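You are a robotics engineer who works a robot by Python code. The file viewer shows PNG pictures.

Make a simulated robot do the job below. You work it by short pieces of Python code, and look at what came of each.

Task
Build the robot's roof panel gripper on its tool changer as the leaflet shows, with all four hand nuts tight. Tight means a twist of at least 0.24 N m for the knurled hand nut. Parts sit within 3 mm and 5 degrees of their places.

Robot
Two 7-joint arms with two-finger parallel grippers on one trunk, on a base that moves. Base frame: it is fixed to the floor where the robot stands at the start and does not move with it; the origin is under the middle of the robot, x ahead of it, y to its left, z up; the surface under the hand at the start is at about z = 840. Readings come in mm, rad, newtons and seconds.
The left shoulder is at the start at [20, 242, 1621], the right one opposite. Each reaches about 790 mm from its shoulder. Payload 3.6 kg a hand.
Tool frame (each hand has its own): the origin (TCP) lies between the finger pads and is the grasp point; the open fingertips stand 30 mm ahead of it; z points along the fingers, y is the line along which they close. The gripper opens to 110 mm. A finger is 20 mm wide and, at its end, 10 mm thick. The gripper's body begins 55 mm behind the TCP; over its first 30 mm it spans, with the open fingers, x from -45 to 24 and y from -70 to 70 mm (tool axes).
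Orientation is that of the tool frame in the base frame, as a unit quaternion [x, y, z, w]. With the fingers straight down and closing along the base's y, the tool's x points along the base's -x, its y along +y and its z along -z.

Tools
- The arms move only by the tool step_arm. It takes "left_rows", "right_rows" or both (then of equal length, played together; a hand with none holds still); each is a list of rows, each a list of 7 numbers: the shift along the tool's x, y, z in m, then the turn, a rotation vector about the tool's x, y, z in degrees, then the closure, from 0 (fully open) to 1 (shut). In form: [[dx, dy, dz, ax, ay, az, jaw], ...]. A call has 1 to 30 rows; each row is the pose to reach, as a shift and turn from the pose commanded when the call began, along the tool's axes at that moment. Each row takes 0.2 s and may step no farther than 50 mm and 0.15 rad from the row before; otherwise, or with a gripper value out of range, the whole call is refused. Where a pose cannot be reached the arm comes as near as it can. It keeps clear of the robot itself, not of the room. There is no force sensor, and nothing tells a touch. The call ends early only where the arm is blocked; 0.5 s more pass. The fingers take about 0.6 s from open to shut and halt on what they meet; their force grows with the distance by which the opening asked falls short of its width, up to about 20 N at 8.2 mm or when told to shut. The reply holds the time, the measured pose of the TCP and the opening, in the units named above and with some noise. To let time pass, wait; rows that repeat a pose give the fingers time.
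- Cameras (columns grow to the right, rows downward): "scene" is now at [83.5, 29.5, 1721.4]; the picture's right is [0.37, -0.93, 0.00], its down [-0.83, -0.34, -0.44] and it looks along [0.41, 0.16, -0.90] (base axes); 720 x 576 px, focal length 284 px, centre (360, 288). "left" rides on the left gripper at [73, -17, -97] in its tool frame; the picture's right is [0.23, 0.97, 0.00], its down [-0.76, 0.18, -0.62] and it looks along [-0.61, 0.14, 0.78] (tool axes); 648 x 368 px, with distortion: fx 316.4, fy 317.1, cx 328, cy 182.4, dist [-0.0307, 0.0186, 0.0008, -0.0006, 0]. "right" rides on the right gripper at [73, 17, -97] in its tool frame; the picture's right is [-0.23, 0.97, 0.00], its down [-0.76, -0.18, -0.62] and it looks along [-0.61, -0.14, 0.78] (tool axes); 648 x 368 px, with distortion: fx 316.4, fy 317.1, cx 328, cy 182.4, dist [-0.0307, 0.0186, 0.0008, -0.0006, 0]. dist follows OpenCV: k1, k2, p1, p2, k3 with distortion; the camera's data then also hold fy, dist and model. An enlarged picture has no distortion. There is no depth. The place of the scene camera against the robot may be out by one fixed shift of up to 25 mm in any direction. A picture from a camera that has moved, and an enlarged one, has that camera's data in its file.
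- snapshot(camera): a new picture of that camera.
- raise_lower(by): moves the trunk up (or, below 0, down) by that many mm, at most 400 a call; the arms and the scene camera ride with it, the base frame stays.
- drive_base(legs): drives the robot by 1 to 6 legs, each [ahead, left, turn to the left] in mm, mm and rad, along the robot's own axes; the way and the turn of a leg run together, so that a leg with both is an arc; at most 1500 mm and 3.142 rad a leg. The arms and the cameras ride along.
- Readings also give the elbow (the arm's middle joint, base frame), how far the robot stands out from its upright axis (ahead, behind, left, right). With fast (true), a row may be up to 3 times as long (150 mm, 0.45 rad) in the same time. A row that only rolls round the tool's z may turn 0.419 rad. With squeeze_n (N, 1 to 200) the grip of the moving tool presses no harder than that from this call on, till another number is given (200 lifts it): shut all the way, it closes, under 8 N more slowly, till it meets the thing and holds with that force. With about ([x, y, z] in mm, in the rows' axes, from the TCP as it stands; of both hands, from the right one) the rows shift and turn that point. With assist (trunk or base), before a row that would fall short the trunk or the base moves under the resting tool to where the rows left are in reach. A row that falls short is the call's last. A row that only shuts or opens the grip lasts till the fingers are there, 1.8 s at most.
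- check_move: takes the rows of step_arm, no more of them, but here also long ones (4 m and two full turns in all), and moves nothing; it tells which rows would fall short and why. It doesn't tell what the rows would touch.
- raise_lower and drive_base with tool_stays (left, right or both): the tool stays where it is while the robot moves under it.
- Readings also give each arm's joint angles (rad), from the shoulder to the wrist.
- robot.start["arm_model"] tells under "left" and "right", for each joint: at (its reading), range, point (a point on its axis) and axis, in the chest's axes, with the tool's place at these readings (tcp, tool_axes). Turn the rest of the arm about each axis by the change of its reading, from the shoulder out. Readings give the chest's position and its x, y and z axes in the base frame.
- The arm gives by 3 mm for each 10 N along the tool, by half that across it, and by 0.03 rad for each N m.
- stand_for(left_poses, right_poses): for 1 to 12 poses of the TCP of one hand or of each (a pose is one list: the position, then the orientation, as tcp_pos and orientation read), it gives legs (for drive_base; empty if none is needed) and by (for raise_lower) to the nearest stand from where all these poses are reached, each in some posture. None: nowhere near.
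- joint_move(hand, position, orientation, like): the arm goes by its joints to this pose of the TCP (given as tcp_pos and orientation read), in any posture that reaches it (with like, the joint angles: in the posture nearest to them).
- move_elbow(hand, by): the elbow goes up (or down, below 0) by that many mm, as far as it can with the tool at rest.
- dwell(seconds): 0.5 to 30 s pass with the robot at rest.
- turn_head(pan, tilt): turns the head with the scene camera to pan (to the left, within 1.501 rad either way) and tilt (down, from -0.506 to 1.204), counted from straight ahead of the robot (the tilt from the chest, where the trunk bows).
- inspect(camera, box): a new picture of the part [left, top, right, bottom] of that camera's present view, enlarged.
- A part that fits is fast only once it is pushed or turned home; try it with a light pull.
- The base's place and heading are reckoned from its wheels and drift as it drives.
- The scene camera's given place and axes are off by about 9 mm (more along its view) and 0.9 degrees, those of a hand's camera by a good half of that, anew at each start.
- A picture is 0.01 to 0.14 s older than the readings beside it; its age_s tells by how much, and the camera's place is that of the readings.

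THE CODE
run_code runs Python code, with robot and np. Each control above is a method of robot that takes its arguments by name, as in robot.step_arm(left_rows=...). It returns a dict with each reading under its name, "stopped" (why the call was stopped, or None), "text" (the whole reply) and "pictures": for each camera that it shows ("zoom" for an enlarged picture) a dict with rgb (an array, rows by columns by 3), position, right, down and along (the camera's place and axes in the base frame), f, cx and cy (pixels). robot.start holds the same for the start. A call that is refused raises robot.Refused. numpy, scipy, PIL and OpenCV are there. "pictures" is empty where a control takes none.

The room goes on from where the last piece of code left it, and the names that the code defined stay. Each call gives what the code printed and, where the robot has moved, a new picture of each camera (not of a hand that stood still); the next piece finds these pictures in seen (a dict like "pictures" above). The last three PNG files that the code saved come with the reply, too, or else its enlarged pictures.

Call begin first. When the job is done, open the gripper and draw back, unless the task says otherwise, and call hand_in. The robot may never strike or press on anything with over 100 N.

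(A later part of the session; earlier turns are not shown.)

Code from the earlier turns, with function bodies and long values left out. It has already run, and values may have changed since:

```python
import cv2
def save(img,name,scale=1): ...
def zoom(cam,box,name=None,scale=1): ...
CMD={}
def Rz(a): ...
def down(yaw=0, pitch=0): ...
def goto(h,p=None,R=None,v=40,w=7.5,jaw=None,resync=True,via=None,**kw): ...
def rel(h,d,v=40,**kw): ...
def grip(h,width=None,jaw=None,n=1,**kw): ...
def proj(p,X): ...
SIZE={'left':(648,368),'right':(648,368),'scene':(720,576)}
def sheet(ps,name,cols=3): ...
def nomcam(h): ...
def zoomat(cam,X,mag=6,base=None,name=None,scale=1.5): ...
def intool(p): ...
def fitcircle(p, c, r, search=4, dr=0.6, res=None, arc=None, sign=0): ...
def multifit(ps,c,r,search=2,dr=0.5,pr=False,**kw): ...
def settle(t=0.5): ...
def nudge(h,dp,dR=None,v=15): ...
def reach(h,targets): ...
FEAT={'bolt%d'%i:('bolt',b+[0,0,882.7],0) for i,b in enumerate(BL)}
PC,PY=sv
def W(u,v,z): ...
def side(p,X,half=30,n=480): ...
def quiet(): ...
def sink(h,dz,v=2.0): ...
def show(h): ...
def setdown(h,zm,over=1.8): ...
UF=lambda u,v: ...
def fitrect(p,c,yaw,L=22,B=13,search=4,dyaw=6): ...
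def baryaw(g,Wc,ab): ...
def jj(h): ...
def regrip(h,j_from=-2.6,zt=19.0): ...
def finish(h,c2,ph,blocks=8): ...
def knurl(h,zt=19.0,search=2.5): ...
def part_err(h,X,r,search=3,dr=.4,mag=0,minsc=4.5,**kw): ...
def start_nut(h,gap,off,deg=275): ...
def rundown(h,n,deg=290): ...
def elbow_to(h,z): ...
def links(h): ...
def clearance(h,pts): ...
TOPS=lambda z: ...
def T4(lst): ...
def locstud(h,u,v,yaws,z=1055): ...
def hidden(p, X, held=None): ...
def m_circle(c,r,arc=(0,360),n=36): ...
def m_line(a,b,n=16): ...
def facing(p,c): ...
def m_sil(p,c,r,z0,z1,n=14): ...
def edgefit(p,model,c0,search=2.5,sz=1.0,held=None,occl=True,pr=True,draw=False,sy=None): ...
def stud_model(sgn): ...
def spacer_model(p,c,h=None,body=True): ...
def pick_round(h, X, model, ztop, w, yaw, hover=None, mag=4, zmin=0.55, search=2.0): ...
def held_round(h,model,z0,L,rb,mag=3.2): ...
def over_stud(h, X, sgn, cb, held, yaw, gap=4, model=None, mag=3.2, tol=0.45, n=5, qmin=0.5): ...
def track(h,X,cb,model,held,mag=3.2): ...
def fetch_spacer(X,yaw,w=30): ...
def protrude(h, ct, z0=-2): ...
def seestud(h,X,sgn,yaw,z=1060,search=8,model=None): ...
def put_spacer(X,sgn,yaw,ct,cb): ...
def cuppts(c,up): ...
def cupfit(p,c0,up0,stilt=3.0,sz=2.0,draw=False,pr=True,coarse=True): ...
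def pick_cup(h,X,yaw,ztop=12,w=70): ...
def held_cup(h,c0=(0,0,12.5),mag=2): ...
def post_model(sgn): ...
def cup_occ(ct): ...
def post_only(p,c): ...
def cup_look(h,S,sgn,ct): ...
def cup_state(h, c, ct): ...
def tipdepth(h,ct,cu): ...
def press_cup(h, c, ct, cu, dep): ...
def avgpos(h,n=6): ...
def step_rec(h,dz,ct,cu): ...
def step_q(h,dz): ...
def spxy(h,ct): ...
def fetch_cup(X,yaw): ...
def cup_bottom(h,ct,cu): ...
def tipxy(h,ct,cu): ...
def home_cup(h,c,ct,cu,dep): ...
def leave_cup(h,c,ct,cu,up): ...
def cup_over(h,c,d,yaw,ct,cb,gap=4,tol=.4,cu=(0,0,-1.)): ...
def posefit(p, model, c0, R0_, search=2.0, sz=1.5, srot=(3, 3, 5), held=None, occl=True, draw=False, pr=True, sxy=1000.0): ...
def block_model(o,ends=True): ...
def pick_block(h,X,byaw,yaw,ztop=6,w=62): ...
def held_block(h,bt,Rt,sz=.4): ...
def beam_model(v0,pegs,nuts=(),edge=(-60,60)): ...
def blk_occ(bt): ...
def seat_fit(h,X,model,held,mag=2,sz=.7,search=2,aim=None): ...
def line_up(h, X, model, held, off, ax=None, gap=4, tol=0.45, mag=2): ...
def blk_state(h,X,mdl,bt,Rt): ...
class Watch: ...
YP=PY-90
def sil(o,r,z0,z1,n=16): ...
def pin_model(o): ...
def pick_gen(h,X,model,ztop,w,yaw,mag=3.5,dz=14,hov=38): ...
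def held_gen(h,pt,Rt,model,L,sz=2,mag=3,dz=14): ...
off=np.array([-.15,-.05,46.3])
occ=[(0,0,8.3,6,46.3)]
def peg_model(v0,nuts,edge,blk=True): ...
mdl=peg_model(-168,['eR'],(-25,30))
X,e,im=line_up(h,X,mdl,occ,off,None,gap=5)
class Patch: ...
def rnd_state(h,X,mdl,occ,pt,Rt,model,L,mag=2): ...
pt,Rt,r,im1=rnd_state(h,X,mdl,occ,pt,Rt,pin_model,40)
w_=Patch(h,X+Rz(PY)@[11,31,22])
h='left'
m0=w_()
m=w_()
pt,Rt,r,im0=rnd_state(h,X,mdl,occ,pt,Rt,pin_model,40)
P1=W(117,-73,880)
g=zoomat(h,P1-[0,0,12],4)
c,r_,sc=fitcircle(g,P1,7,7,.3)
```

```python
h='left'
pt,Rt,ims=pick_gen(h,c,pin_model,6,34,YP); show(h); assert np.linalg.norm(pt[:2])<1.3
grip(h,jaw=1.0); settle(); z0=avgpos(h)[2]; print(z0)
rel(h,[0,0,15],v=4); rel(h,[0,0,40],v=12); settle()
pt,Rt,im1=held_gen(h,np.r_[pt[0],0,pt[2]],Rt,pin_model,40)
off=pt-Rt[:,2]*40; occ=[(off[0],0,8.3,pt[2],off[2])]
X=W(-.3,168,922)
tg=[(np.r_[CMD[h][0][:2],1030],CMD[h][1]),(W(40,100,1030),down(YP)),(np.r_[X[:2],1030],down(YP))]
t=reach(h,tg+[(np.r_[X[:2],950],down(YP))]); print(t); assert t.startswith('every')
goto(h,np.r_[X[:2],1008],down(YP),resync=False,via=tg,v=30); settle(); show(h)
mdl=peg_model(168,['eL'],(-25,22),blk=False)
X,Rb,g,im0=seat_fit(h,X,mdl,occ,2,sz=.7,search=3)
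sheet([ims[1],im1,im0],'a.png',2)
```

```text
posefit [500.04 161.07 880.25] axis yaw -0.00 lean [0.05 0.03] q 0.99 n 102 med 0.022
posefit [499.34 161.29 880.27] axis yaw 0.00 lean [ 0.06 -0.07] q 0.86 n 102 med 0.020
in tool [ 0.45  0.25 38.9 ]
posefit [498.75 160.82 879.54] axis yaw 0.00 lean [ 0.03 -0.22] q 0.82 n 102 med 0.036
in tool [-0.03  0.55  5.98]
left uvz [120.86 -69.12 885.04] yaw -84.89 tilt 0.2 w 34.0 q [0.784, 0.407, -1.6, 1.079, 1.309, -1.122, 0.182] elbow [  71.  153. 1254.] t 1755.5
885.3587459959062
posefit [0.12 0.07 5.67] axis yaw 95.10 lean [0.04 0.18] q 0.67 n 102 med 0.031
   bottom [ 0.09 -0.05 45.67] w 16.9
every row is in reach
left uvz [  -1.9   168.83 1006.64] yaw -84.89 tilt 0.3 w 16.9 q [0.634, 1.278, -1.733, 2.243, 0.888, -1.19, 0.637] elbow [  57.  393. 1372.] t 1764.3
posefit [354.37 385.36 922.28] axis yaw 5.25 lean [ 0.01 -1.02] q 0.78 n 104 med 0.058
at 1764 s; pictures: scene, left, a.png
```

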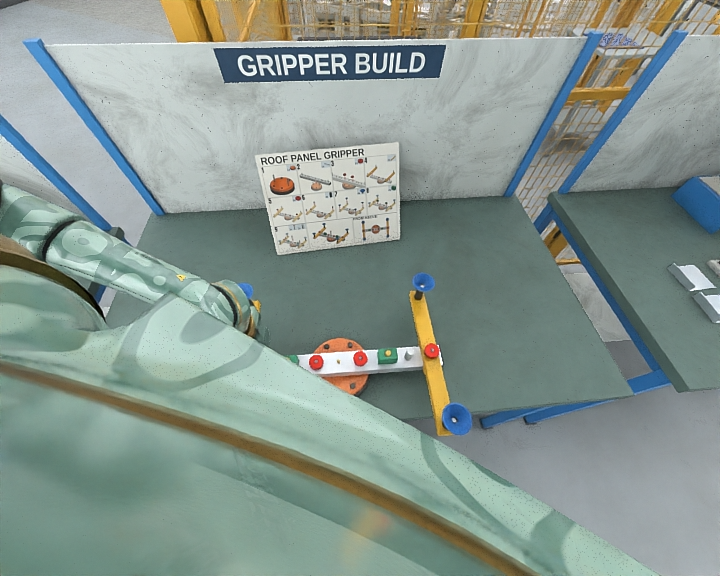

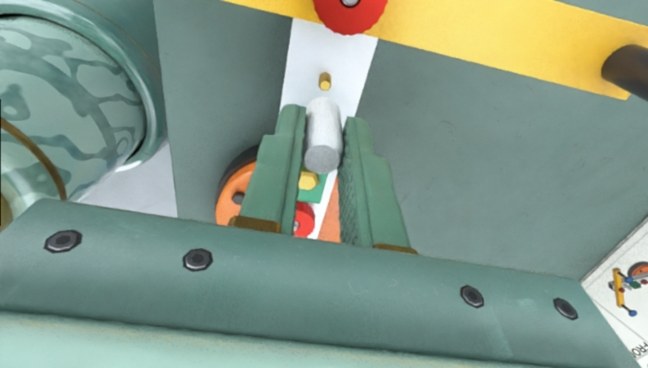

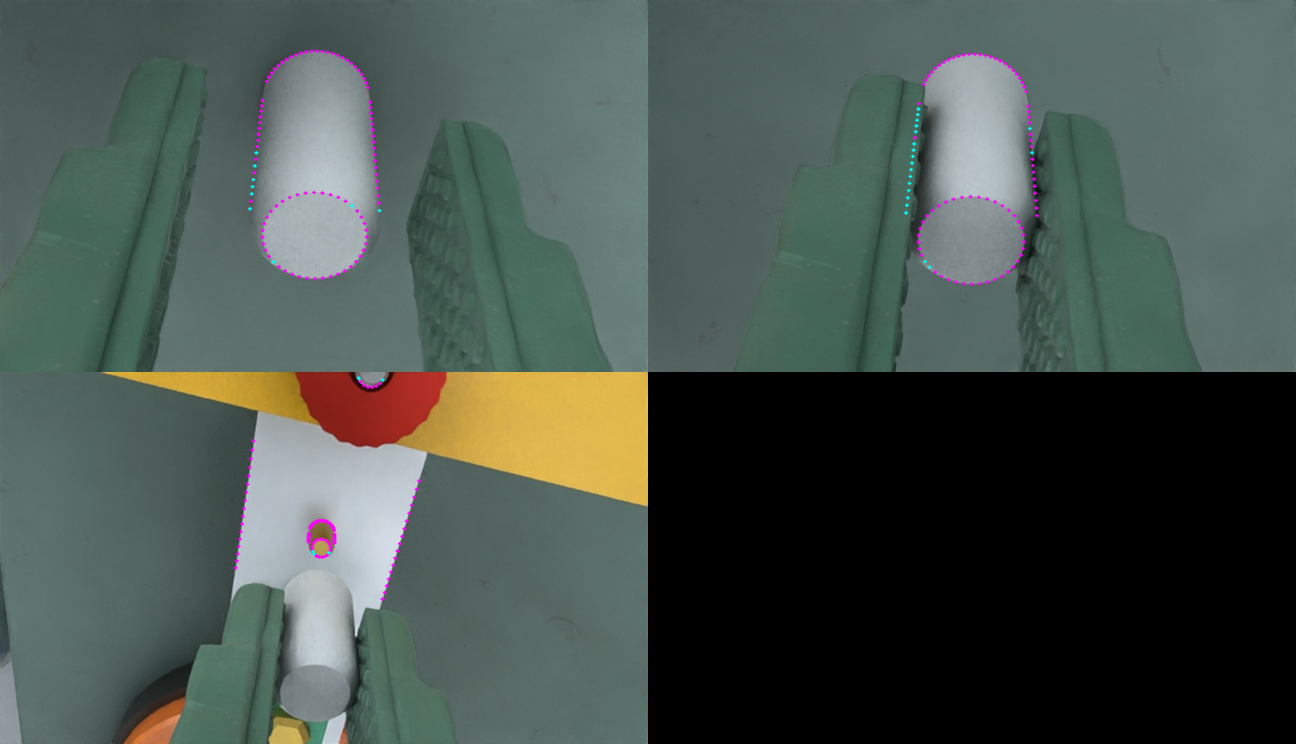

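```python
h='left'
base_m=peg_model(168,[],(-25,22),blk=False)
def mdl(o): return base_m(o)+[m_line(np.array([a,34.05,8.]),np.array([b,34.05,8.]),12) for a,b in((-45,-14),(14,45))]
X,Rb,g,im0=seat_fit(h,X,base_m,occ,2,sz=.5,search=2)
X,Rb,g,im0=seat_fit(h,X,mdl,occ,2,sz=.5,search=2)
X,e,im=line_up(h,X,mdl,occ,off,None,gap=5); show(h); sheet([im0,im],'a.png',2)
```

```text
posefit [354.34 385.58 922.34] axis yaw 5.13 lean [-0.01  0.04] q 0.91 n 96 med 0.046
posefit [354.36 385.61 922.31] axis yaw 5.30 lean [0.04 0.34] q 0.88 n 120 med 0.051
posefit [354.38 385.64 922.38] axis yaw 5.28 lean [0.11 0.31] q 0.90 n 120 med 0.050
posefit [355.28 386.39 923.64] axis yaw 5.39 lean [-0.03  0.4 ] q 0.94 n 77 med 0.043
  err [ 0.55 -0.27 -6.96] tilt [-0.25 -0.04] yaw err 0.00
posefit [355.39 386.38 923.61] axis yaw 5.32 lean [0.25 0.37] q 1.00 n 77 med 0.029
  err [ 0.48 -0.28 -7.  ] tilt [-0.24 -0.04] yaw err 0.00
posefit [355.33 386.35 923.6 ] axis yaw 5.36 lean [0.07 0.42] q 1.00 n 77 med 0.029
  err [ 0.32 -0.15 -6.71] tilt [-0.24 -0.04] yaw err 0.00
left uvz [  0.11 168.84 975.64] yaw -84.89 tilt 0.3 w 16.9 q [0.59, 1.21, -1.738, 2.129, 0.834, -1.122, 0.625] elbow [  58.  380. 1353.] t 1768.4
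at 1768 s; pictures: scene, left, a.png
```

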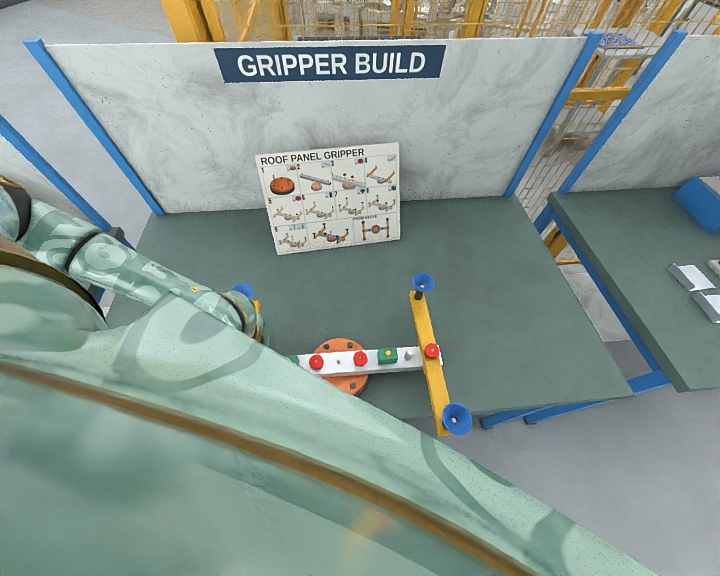

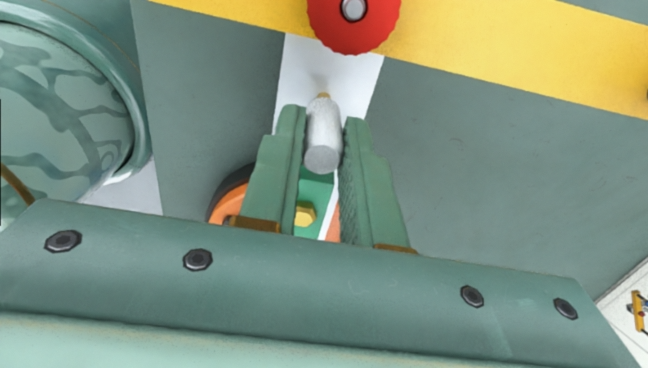

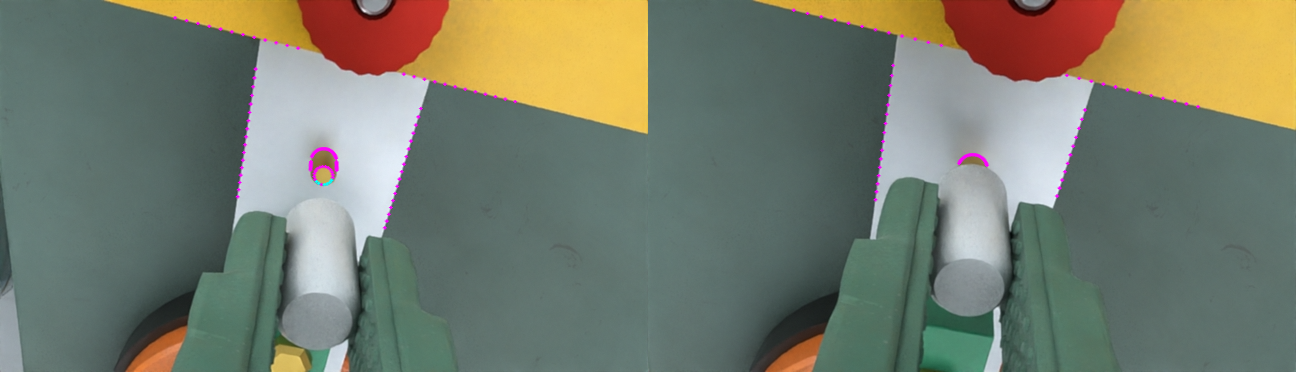

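```python
h='left'
sink(h,-e[2]+6,1.5); pt,Rt,r,im0=rnd_state(h,X,mdl,occ,pt,Rt,pin_model,40)
assert r[2]<8.5
sink(h,r[2]-1.5,1.2); pt,Rt,r,im1=rnd_state(h,X,mdl,occ,pt,Rt,pin_model,40)
assert r[2]<3
w_=Patch(h,X+Rz(PY)@[17,40,16])
for dz in (.01,1.5,1.5,1.5,1): step_q(h,dz); w_()
sheet([im0,im1,w_.rgb],'a.png',2)
```

```text
asked 12.7 got 12.7 cmd-meas [ 0.77 -0.04 -1.67]
posefit [355.25 385.74 923.55] axis yaw 5.36 lean [0.09 0.01] q 1.00 n 46 med 0.029
   in hand [0.06 0.04 5.73] lean [ 0.06 -0.03] | over seat [ 0.24 -0.16  5.86] q 0.60
asked 4.4 got 5.8 cmd-meas [ 1.97  0.16 -0.23]
posefit [354.67 385.23 922.14] axis yaw 5.31 lean [0.1  0.03] q 1.00 n 42 med 0.024
   in hand [ 0.49 -0.01  5.09] lean [-0.13 -0.98] | over seat [0.63 0.12 2.59] q 0.43
cmd z 957.2 meas [354.9  384.79 957.82] cmd-meas [ 1.57  0.36 -0.66]
      patch moved [-0.06 -0.01] corr 1.000
cmd z 955.7 meas [355.18 384.87 956.2 ] cmd-meas [ 1.29  0.29 -0.55]
      patch moved [-0.09  0.82] corr 0.999
cmd z 954.2 meas [355.53 384.69 955.89] cmd-meas [ 0.95  0.47 -1.74]
      patch moved [0.31 0.75] corr 0.999
cmd z 952.7 meas [355.53 384.7  955.87] cmd-meas [ 0.95  0.46 -3.22]
      patch moved [0.29 0.77] corr 0.998
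cmd z 951.7 meas [355.51 384.68 955.88] cmd-meas [ 0.96  0.48 -4.23]
      patch moved [0.32 0.75] corr 0.998
at 1778 s; pictures: scene, left, a.png
```

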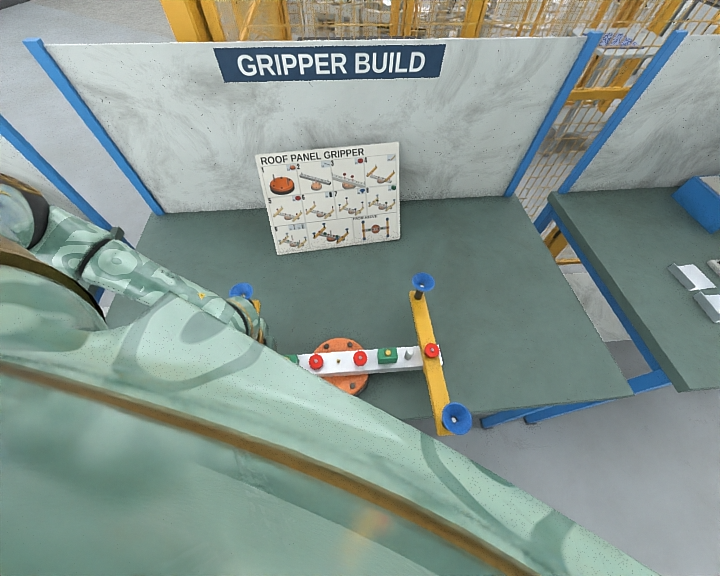

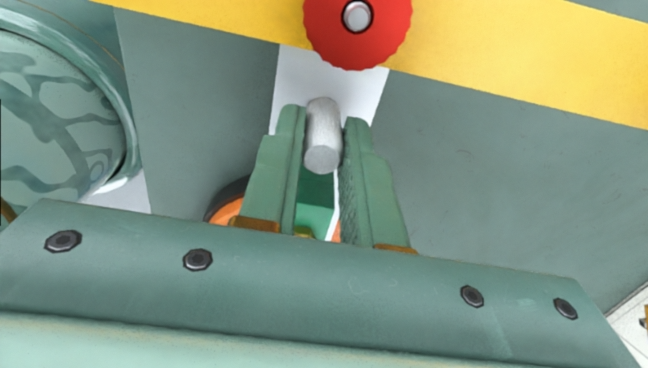

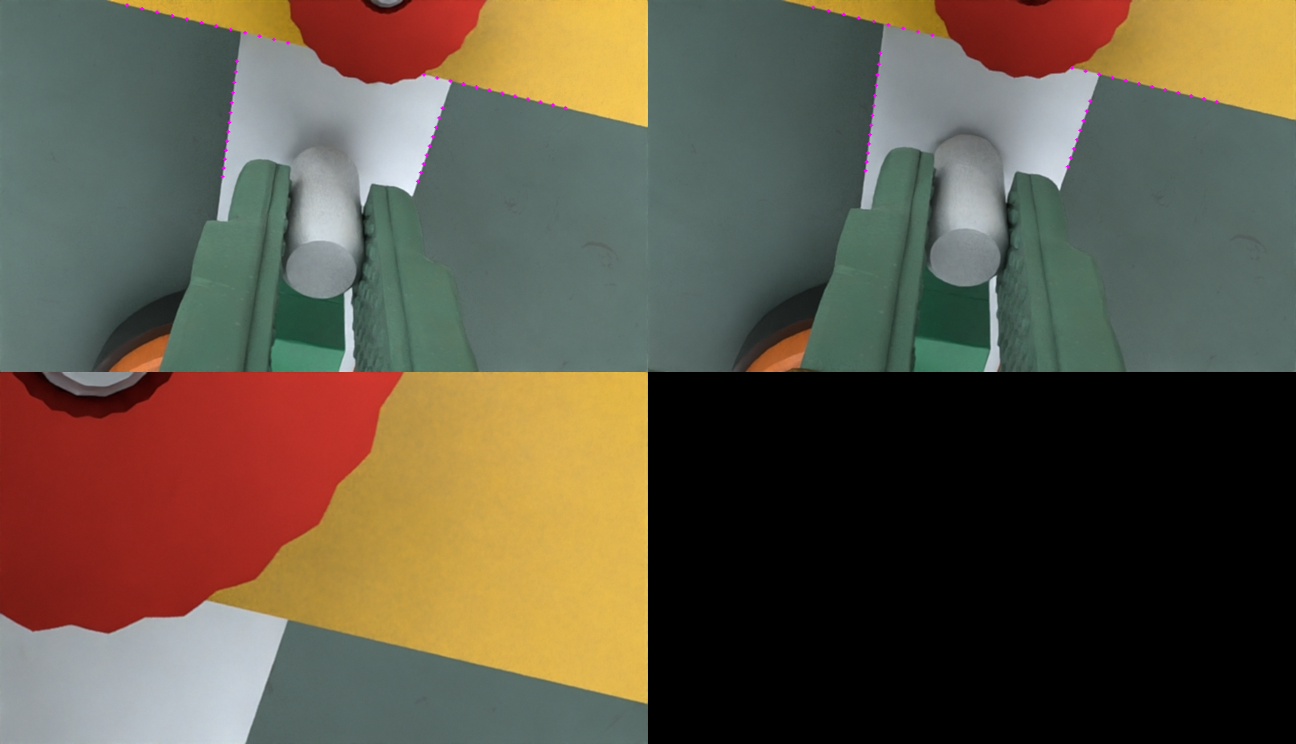

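```python
h='left'
m0=w_()
for dz in (-3.6,-1.3,-1): step_q(h,dz); m=w_()
assert np.linalg.norm(m-m0)<.15,'not fast'
rel(h,[0,0,-2.3],v=1); m=w_(); grip(h,32); settle(); pt,Rt,r,im0=rnd_state(h,X,mdl,occ,pt,Rt,pin_model,40)
rel(h,[0,0,35],v=8); rel(h,[0,0,50],v=20)
SN=W(190,392,942)
for yw in (-30,5):
    print(reach(h,[(W(40,170,1075),down(-70)),(W(110,300,1085),down(-50)),(np.r_[SN[:2],1060],down(yw)),(np.r_[SN[:2],900],down(yw))]))
save(im0,'a.png')
```

```text
patch moved [0.32 0.75] corr 0.998
cmd z 955.3 meas [355.61 384.7  955.91] cmd-meas [ 0.87  0.45 -0.65]
      patch moved [0.33 0.75] corr 0.999
cmd z 956.6 meas [355.63 384.69 955.9 ] cmd-meas [0.85 0.46 0.66]
      patch moved [0.31 0.78] corr 0.999
cmd z 957.6 meas [355.71 385.58 958.75] cmd-meas [ 0.77 -0.42 -1.19]
      patch moved [-0.31  0.2 ] corr 1.000
Traceback (most recent call last):
  File "code217", line 4, in <module>
    assert np.linalg.norm(m-m0)<.15,'not fast'
           ^^^^^^^^^^^^^^^^^^^^^^^^
AssertionError: not fast
at 1782 s; pictures: scene, 3355_zoom.png, 3362_zoom.png, 3369_zoom.png
```

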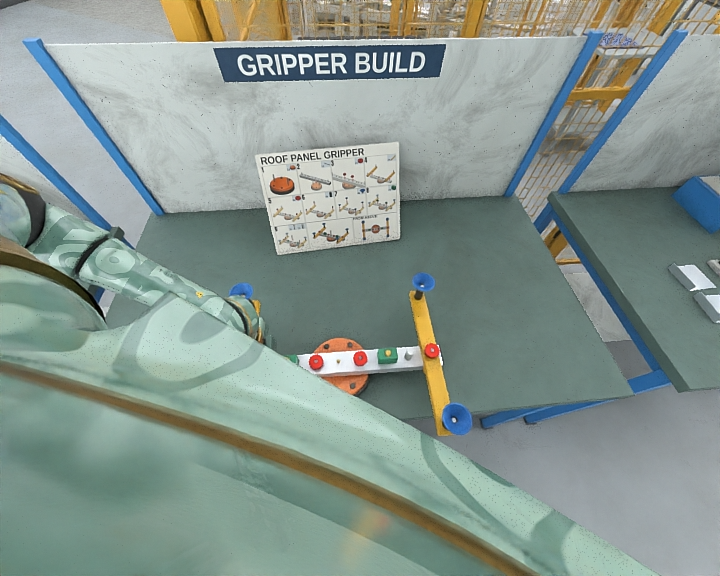

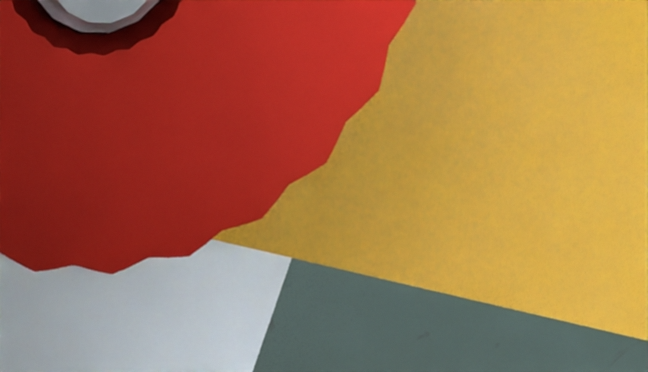

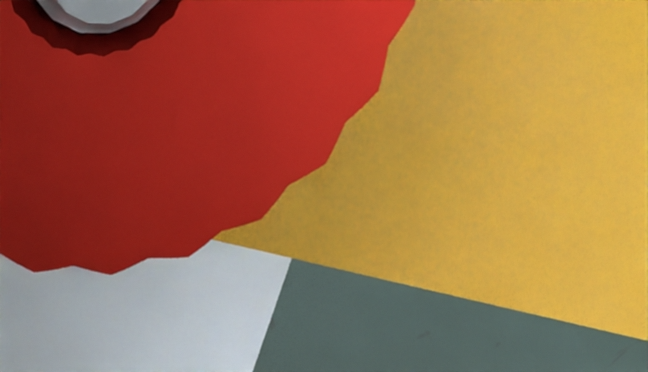

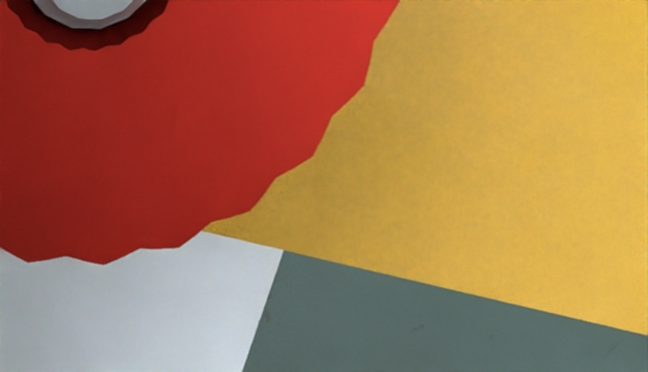

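```python
h='left'
for dz in (2,1.5,1.5,1): step_q(h,dz); m0=w_()
for dz in (-3.2,-1.2): step_q(h,dz); m=w_()
pt,Rt,r,im0=rnd_state(h,X,mdl,occ,pt,Rt,pin_model,40); quiet()
```

```text
cmd z 955.6 meas [355.5  384.79 955.42] cmd-meas [0.97 0.36 0.14]
      patch moved [0.36 0.83] corr 0.999
cmd z 954.1 meas [355.52 384.32 956.55] cmd-meas [ 0.96  0.84 -2.49]
      patch moved [0.37 0.89] corr 0.998
cmd z 952.6 meas [355.53 384.31 956.47] cmd-meas [ 0.94  0.85 -3.92]
      patch moved [0.39 0.84] corr 0.999
cmd z 951.6 meas [355.49 384.22 956.51] cmd-meas [ 0.99  0.93 -4.95]
      patch moved [0.41 0.8 ] corr 0.999
cmd z 954.8 meas [355.64 384.09 956.57] cmd-meas [ 0.83  1.07 -1.81]
      patch moved [0.39 0.64] corr 0.999
cmd z 956.0 meas [355.34 384.92 956.07] cmd-meas [ 1.14  0.24 -0.12]
      patch moved [0.19 0.25] corr 1.000
posefit [355.03 385.75 922.3 ] axis yaw 5.29 lean [0.16 0.02] q 1.00 n 41 med 0.033
   in hand [ 0.5  -0.02  4.98] lean [-0.48  0.26] | over seat [-0.1   0.04  0.8 ] q 0.62
at 1790 s; pictures: scene, a.png
```

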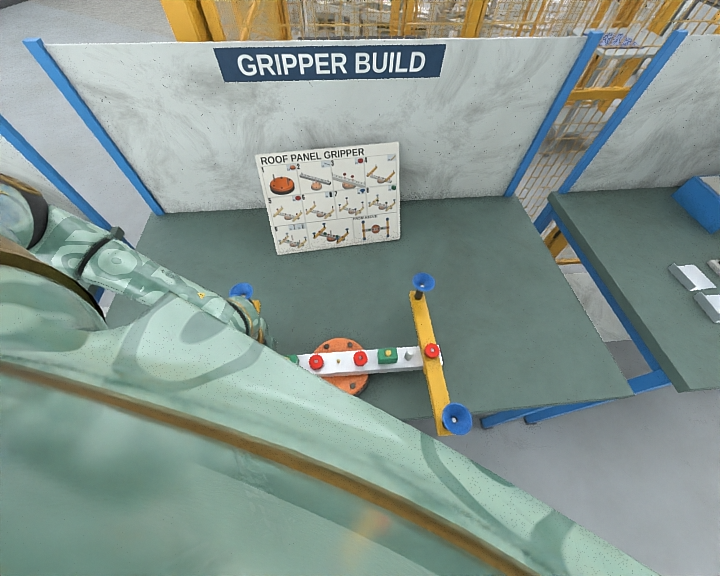

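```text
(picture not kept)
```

```python
def pin_rel(h,Xp,Xr,mag=2.1,r=7,rr=2.9):
    g=zoomat(h,(Xp+Xr)/2,mag); a,_,s1=fitcircle(g,Xp,r,2.5,0); b,_,s2=fitcircle(g,Xr,rr,2.5,0); d=Rz(-PY)@((a-b)-(Xp-Xr))
    print('      top off its place',d[:2],'sc %.1f %.1f'%(s1,s2)); return d[:2],g
h='left'
Xp=X+[0,0,28.2]; Xr=X+Rz(PY)@[0,52,28.5]
d,g=pin_rel(h,Xp,Xr)
for dz in (2,1.5): step_q(h,dz); d,g=pin_rel(h,Xp,Xr)
step_q(h,-2); d,g=pin_rel(h,Xp,Xr)
save(g['rgb'],'a.png')
```

```text
top off its place [0.2  0.16] sc 8.9 10.7
cmd z 954.0 meas [355.04 384.62 956.04] cmd-meas [ 1.44  0.54 -2.09]
      top off its place [0.17 0.25] sc 9.1 9.4
cmd z 952.5 meas [355.07 385.47 955.6 ] cmd-meas [ 1.4  -0.32 -3.15]
      top off its place [0.13 0.45] sc 9.4 8.7
cmd z 954.5 meas [355.06 385.99 955.69] cmd-meas [ 1.41 -0.83 -1.23]
      top off its place [0.14 0.93] sc 8.7 9.4
at 1794 s; pictures: scene, a.png
```

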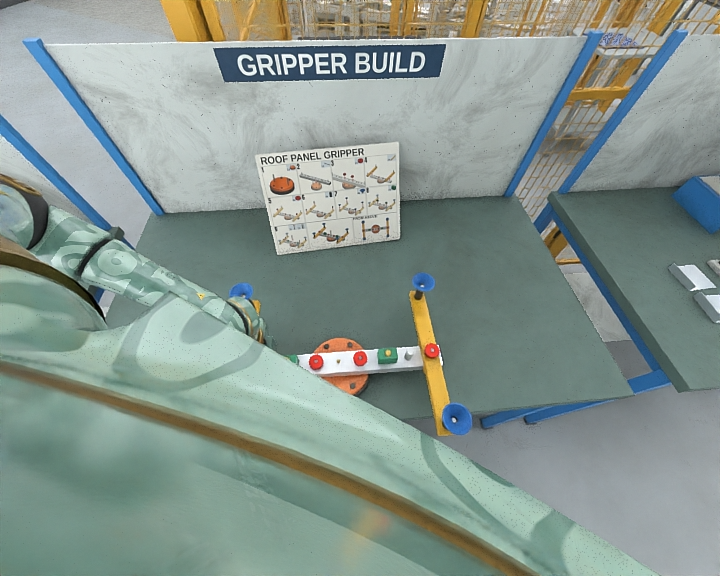

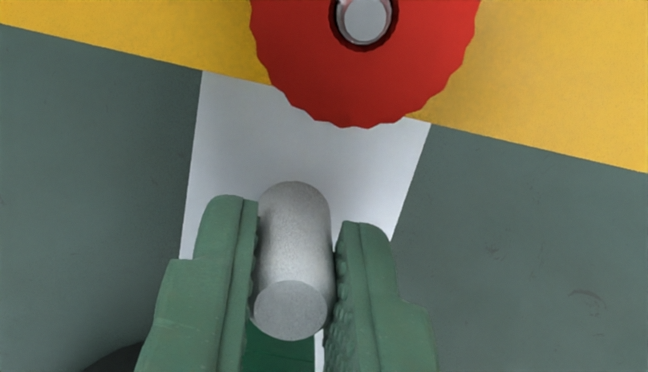

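```python
h='left'
nudge(h,Rz(PY)@[-.1,-.4,0]); sink(h,-10,2); pt,Rt,r,im0=rnd_state(h,X,mdl,occ,pt,Rt,pin_model,40)
nudge(h,-.6*(Rz(PY)@np.r_[r[:2],0])); sink(h,r[2]-2,1.5); pt,Rt,r,im0=rnd_state(h,X,mdl,occ,pt,Rt,pin_model,40)
for dz in (1.5,1.5,1.5,1): step_q(h,dz); d,g=pin_rel(h,Xp,Xr)
quiet()
```

```text
asked -10.0 got -8.4 cmd-meas [ 0.21 -0.05 -0.34]
posefit [355.05 385.79 922.24] axis yaw 5.20 lean [0.39 0.04] q 1.00 n 47 med 0.017
   in hand [0.18 0.03 5.53] lean [-0.01 -0.05] | over seat [ 0.2  -0.66  8.49] q 0.60
asked 6.5 got 7.6 cmd-meas [ 0.76  1.23 -0.84]
posefit [355.12 384.95 922.66] axis yaw 5.33 lean [0.13 0.03] q 1.00 n 44 med 0.034
   in hand [-0.17  0.06  5.97] lean [0.02 0.02] | over seat [ 0.32 -0.68  2.38] q 0.59
cmd z 956.5 meas [356.15 384.2  957.38] cmd-meas [ 0.11  0.93 -0.92]
      top off its place [ 0.53 -0.72] sc 9.4 10.4
cmd z 955.0 meas [355.9  385.23 956.16] cmd-meas [ 0.36 -0.1  -1.2 ]
      top off its place [0.17 0.58] sc 8.8 10.5
cmd z 953.5 meas [355.72 384.94 956.24] cmd-meas [ 0.54  0.19 -2.78]
      top off its place [-0.06  0.23] sc 9.5 11.3
cmd z 952.5 meas [355.7  384.93 956.22] cmd-meas [ 0.56  0.2  -3.75]
      top off its place [-0.1   0.23] sc 9.0 11.1
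at 1803 s; pictures: scene, a.png
```

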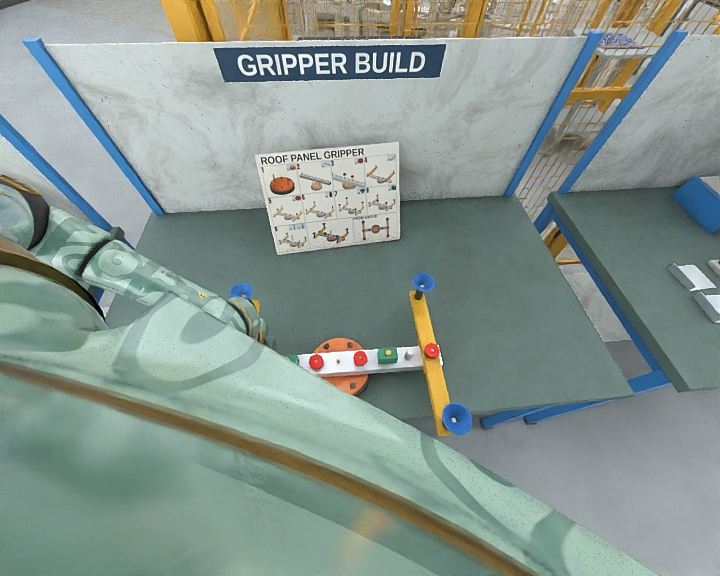

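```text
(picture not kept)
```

```python
h='left'
step_q(h,-2.8); d0,g=pin_rel(h,Xp,Xr)
for dv in ([0,.7,0],[0,-1.4,0],[0,.7,0]): nudge(h,Rz(PY)@dv); settle(); d,g=pin_rel(h,Xp,Xr)
step_q(h,-1.3); d,g=pin_rel(h,Xp,Xr)
quiet()
```

```text
cmd z 955.3 meas [355.69 384.9  956.29] cmd-meas [ 0.57  0.23 -1.02]
      top off its place [-0.08  0.21] sc 9.2 11.2
      top off its place [-0.08  0.21] sc 9.3 11.3
      top off its place [-0.08  0.21] sc 10.0 11.9
      top off its place [-0.06  0.21] sc 9.6 11.8
cmd z 956.6 meas [355.8  384.92 956.3 ] cmd-meas [0.46 0.21 0.27]
      top off its place [-0.05  0.23] sc 9.3 10.8
at 1808 s; pictures: scene, a.png
```

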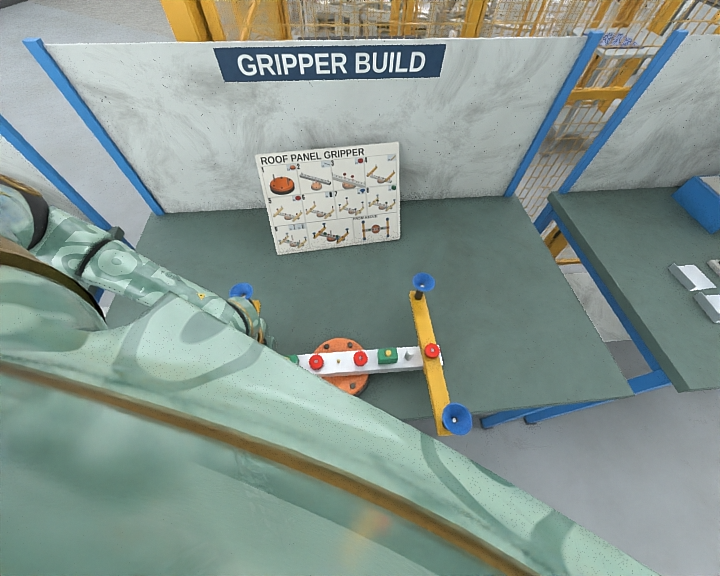

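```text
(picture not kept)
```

```python
h='left'
rel(h,[0,0,-1.6],v=1); grip(h,32); settle(); d,g=pin_rel(h,Xp,Xr); assert np.linalg.norm(d-d0)<.15
rel(h,[0,0,35],v=8); rel(h,[0,0,50],v=20)
SN=W(190,392,942)
tg=[(W(40,170,1075),down(-70)),(W(110,300,1085),down(-50)),(np.r_[SN[:2],1060],down(-30))]
t=reach(h,tg+[(np.r_[SN[:2],900],down(-30))]); print(t); assert t.startswith('every')
goto(h,np.r_[SN[:2],1030],down(-30),resync=False,via=tg); grip(h,44); settle(); show(h)
g=zoomat(h,SN-[0,0,40],3); print(fitcircle(g,SN,8,8,1.5)); save(g['rgb'],'a.png',1.5)
```

```text
top off its place [-0.12  0.68] sc 8.4 11.5
Traceback (most recent call last):
  File "code222", line 2, in <module>
    rel(h,[0,0,-1.6],v=1); grip(h,32); settle(); d,g=pin_rel(h,Xp,Xr); assert np.linalg.norm(d-d0)<.15
                                                                              ^^^^^^^^^^^^^^^^^^^^^^^^
AssertionError
at 1810 s; pictures: scene, left, 3502_zoom.png
```

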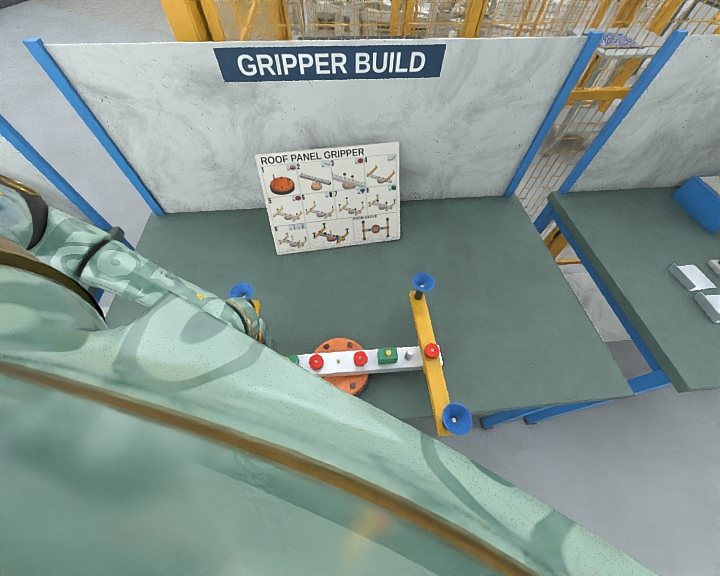

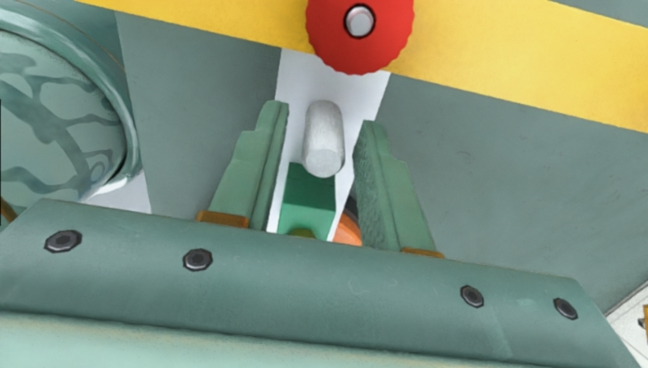

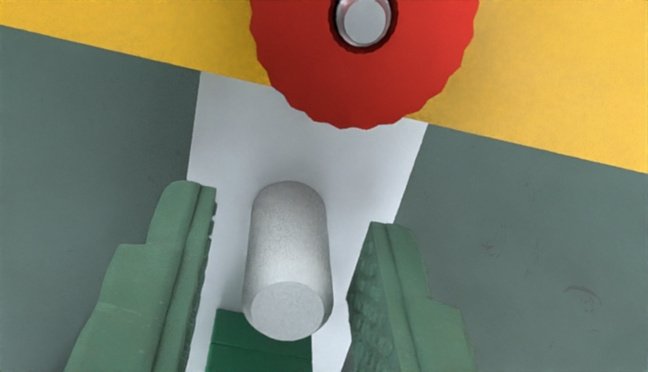

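```python
h='left'
def joint_model(o):
    P=[m_line(np.array([s*24.95,-45,-12.]),np.array([s*24.95,22,-12.]),30) for s in(1,-1)]
    P+=[m_line(np.array([a,34.05,8.]),np.array([b,34.05,8.]),12) for a,b in((-45,-20),(20,45))]
    P+=[m_circle([0,52,28.5],2.9,n=30)]
    return P
def pin_abs(h,X,model,mag=2.1,aim=None):
    g=zoomat(h,X+Rz(PY)@[0,26,28] if aim is None else aim,mag)
    Xb,Rb,q_,im=posefit(g,model,X,Rz(PY),2,sz=3,srot=(.15,.15,.6),draw=True)
    a,r_,s1=fitcircle(g,Xb+Rb@[0,0,28.2],7,2.5,0.1); o=g['position']; f=np.degrees(np.arctan2(o[1]-a[1],o[0]-a[0]))
    b,_,s2=fitcircle(g,Xb+Rb@[0,0,-11.8],9,2.5,0,arc=(f-75,f+75))
    print('   top',Rb.T@(a-Xb),'r %.2f'%r_,'bottom',Rb.T@(b-Xb),'sc %.1f %.1f'%(s1,s2)); return im
im=pin_abs(h,X,joint_model); im=pin_abs(h,X,joint_model); save(im,'a.png',1.5)
```

```text
posefit [354.86 386.82 922.18] axis yaw 5.32 lean [ 0.17 -0.44] q 0.89 n 66 med 0.030
   top [-0.07 -0.04 28.2 ] r 6.98 bottom [ -0.06  -0.25 -11.8 ] sc 9.1 7.9
posefit [354.87 386.82 922.16] axis yaw 5.32 lean [ 0.17 -0.46] q 0.91 n 66 med 0.032
   top [-0.09 -0.06 28.2 ] r 6.98 bottom [ -0.04  -0.25 -11.8 ] sc 9.0 7.9
at 1810 s; pictures: a.png
```

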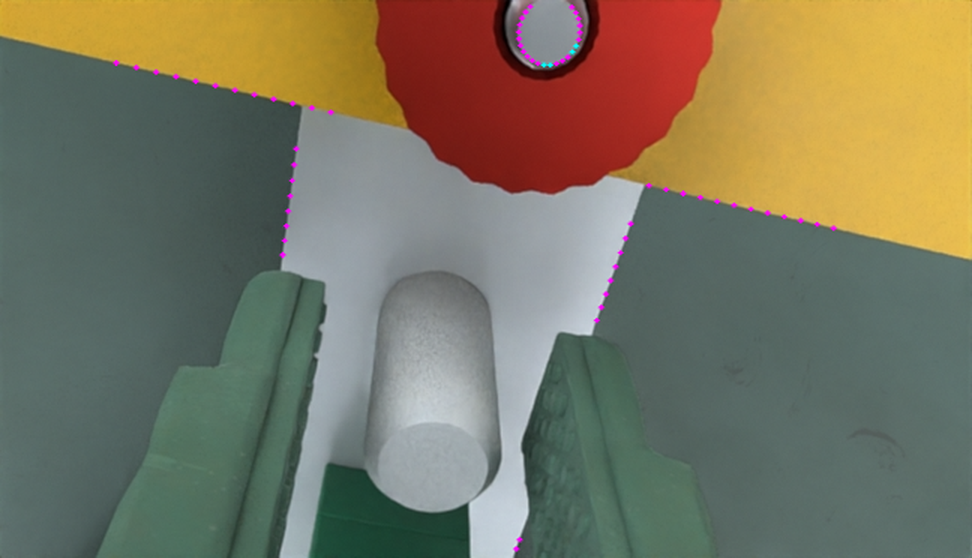

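```python
h='left'
rel(h,[0,0,35],v=8); rel(h,[0,0,50],v=20)
SN=W(190,392,942)
tg=[(W(40,170,1075),down(-70)),(W(110,300,1085),down(-50)),(np.r_[SN[:2],1060],down(-30))]
t=reach(h,tg+[(np.r_[SN[:2],900],down(-30))]); print(t); assert t.startswith('every')
goto(h,np.r_[SN[:2],1020],down(-30),resync=False,via=tg); grip(h,44); settle(); show(h)
g=zoomat(h,SN-[0,0,40],3); print(fitcircle(g,SN,8,8,1.5)); save(g['rgb'],'a.png',1.5)
```

```text
every row is in reach
left uvz [ 186.82  392.16 1020.24] yaw -30.02 tilt 0.1 w 44.0 q [0.756, 1.578, -1.723, 1.511, 1.841, -0.695, 0.03] elbow [  24.  439. 1445.] t 1817.3
(array([529.  , 625.93, 942.26]), np.float64(8.577777777777778), 10.983342162328846)
at 1817 s; pictures: scene, left, a.png
```

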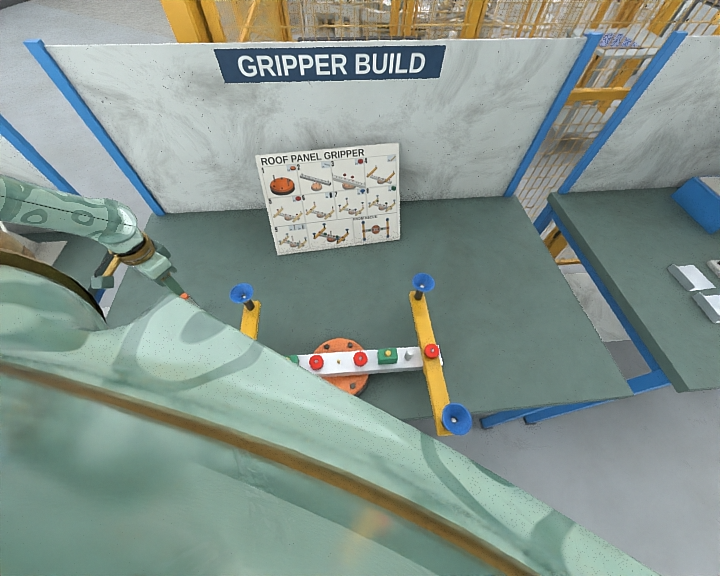

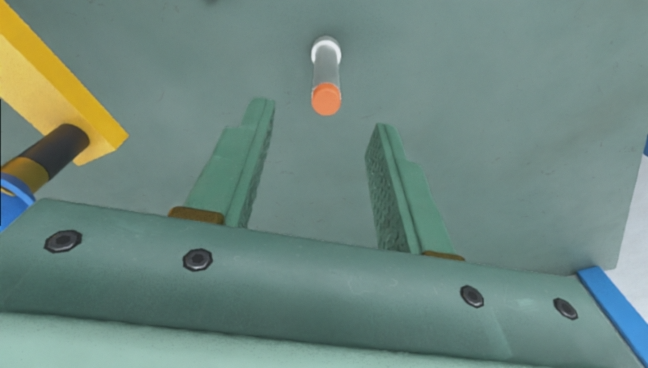

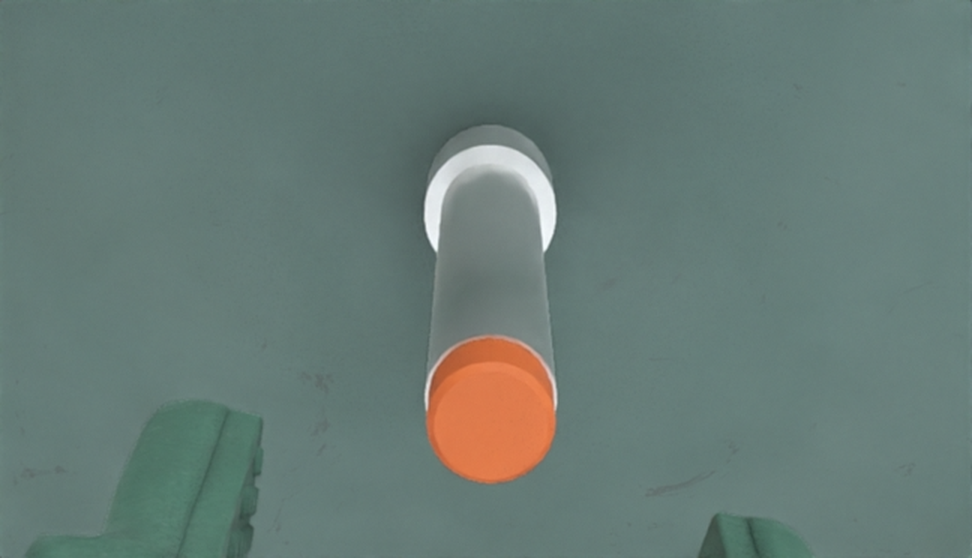

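```python
h='left'
c,_,_=fitcircle(g,SN,8.5,8,.5); pv=[g]
ex=Rz(-30)@[1,0,0]
goto(h,np.r_[c[:2],1005]-ex*55,down(-30),resync=False,v=25); settle()
g2=zoomat(h,c-[0,0,50],2.6); pv.append(g2)
goto(h,np.r_[c[:2],1000],down(-30),resync=False,v=25); settle()
g3=zoomat(h,c-[0,0,50],2.6); pv.append(g3)
T=multifit(pv,c,8.5,2,.4,pr=True)
for p in pv:
    f=facing(p,T)[0]
    print('collar top',fitcircle(p,[T[0],T[1],854],12,3,1,arc=(f-100,f+100)),'bottom',fitcircle(p,[T[0],T[1],840],12,1.2,.3,arc=(f-60,f+60)))
sheet([g2,g3],'a.png',2); save(side(g2,np.r_[T[:2],890],65,780),'b.png')
```

```text
fit [529.59 625.57 941.87] r 8.610222222222221 n 3 3 res 0.3747996901793054
collar top (array([528.22, 626.14, 854.  ]), np.float64(12.051851851851852), 18.155628756362564) bottom (array([528.24, 626.13, 840.  ]), np.float64(12.044444444444444), 9.499092036733947)
collar top (array([527.96, 626.38, 854.  ]), np.float64(12.077777777777778), 16.869657347417714) bottom (array([528.24, 626.33, 840.  ]), np.float64(12.244444444444444), 7.965487877318053)
collar top (array([528.89, 625.42, 854.  ]), np.float64(12.103703703703703), 17.63438455236876) bottom (array([528.75, 625.46, 840.  ]), np.float64(11.933333333333334), 9.472430560372766)
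at 1821 s; pictures: scene, left, a.png, b.png
```

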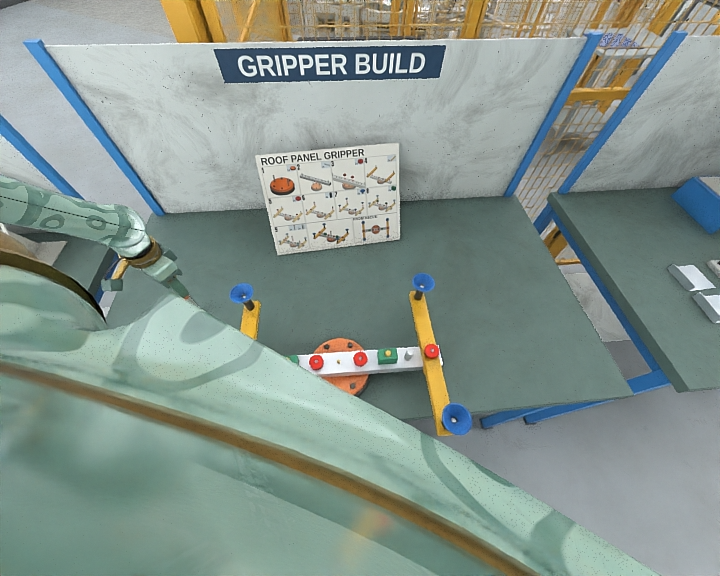

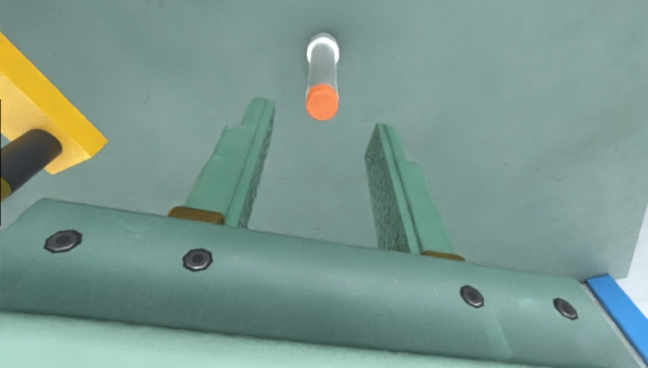

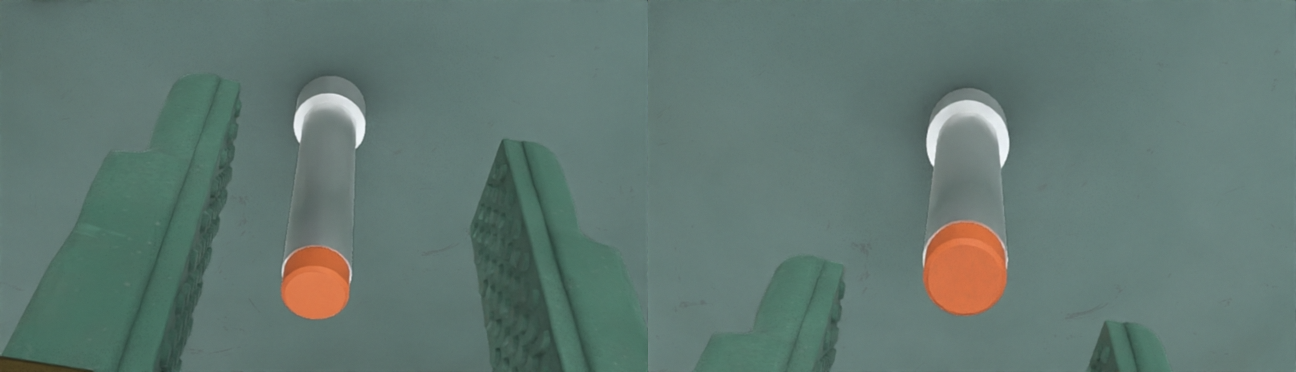

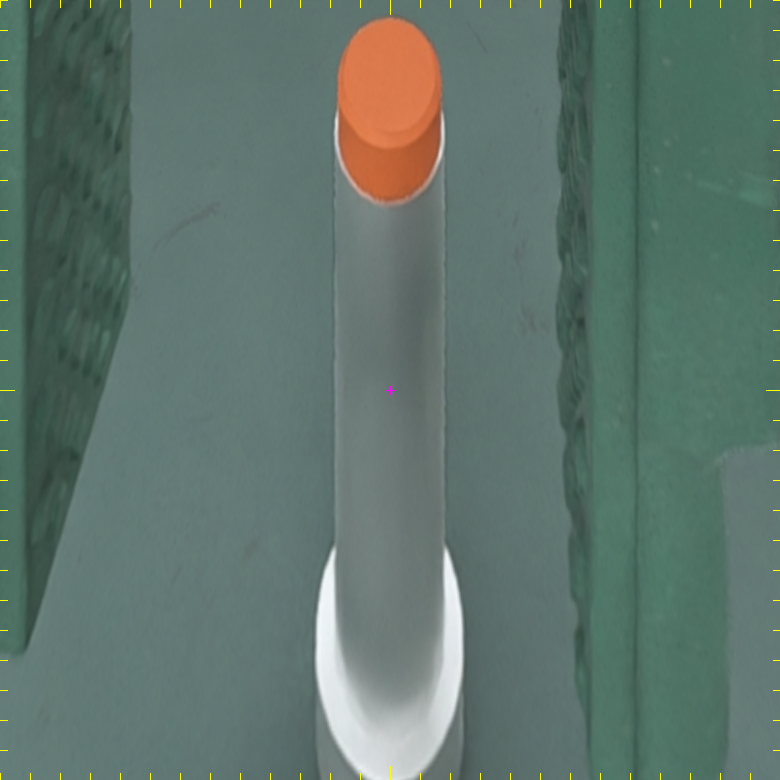

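```python
zs=[]
for p in pv:
    f=facing(p,T)[0]; b,_,_=fitcircle(p,[T[0],T[1],854],12,3,0,arc=(f-100,f+100)); o=p['position']
    out=[]
    for z0,r0,arc in ((942,8.55,None),(934,8.5,(f-70,f+70))):
        a,r_,sc=fitcircle(p,[b[0],b[1],z0],r0,2.5,.2,arc=arc); k=np.linalg.norm((b-o)[:2])/np.linalg.norm((a-o)[:2]); out+=[(o+(a-o)*k)[2],r_*k,sc]
    print(np.round(out,2)); zs.append(out)
zs=np.mean(zs,0); SH1,SR1,SH2,SR2=zs[0]-840,zs[1],zs[3]-840,zs[4]; print(SH1,SR1,SH2,SR2)
def sensor_model(o):
    # origin at the cap's rim
    a=np.degrees(np.arctan2(o[1],o[0]))
    return [m_circle([0,0,0],SR1,(a+80,a+280),24),m_circle([0,0,SH2-SH1],SR2,(a-70,a+70),20),m_circle([0,0,14-SH1],12,(a-95,a+95),36),m_circle([0,0,-SH1],12,(a-65,a+65),20)]
h='left'
g=zoomat(h,T-[0,0,50],2.6); X,Rb,q_,im=posefit(g,sensor_model,[528.6,625.7,840+SH1],np.eye(3),1.5,sz=1,srot=(1,1,.01),draw=True); save(im,'a.png',1.5)
```

```text
[944.19   8.48   9.24 936.02   8.43  11.66]
[944.24   8.49   8.7  936.15   8.41  10.85]
[944.56   8.49   8.32 936.35   8.44  11.28]
104.33161885598713 8.484962362829473 96.1699497399137 8.424280317216729
posefit [528.62 625.65 944.93] axis yaw 0.00 lean [-0.04  0.1 ] q 0.96 n 100 med 0.037
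at 1821 s; pictures: a.png
```

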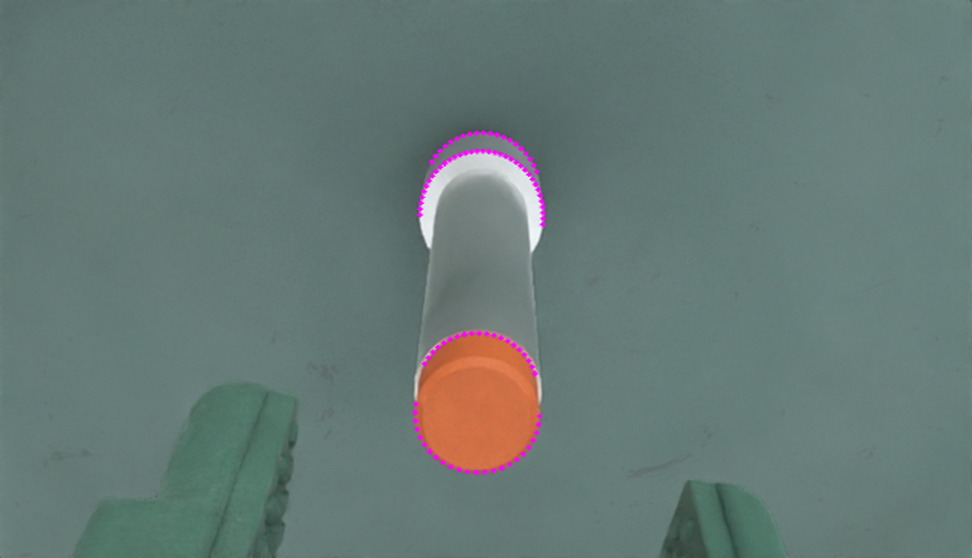

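```python
h='left'
pt,Rt,ims=pick_gen(h,X,sensor_model,-22,40,-30,mag=2.5,dz=38,hov=40); show(h); sheet(ims,'a.png',2)
```

```text
posefit [528.61 625.66 944.96] axis yaw 0.00 lean [-0.06  0.12] q 0.92 n 100 med 0.033
posefit [526.9  625.85 944.48] axis yaw 0.00 lean [-0.08  0.16] q 0.94 n 100 med 0.052
in tool [-0.06 -0.18 39.71]
posefit [527.52 625.56 944.28] axis yaw 0.00 lean [-0.17  0.03] q 0.87 n 79 med 0.049
in tool [  0.21   0.09 -21.52]
left uvz [193.76 390.11 923.14] yaw -30.13 tilt 0.1 w 39.8 q [0.559, 1.265, -1.689, 1.103, 2.091, -0.545, -0.278] elbow [  53.  395. 1367.] t 1825.5
at 1826 s; pictures: scene, left, a.png
```

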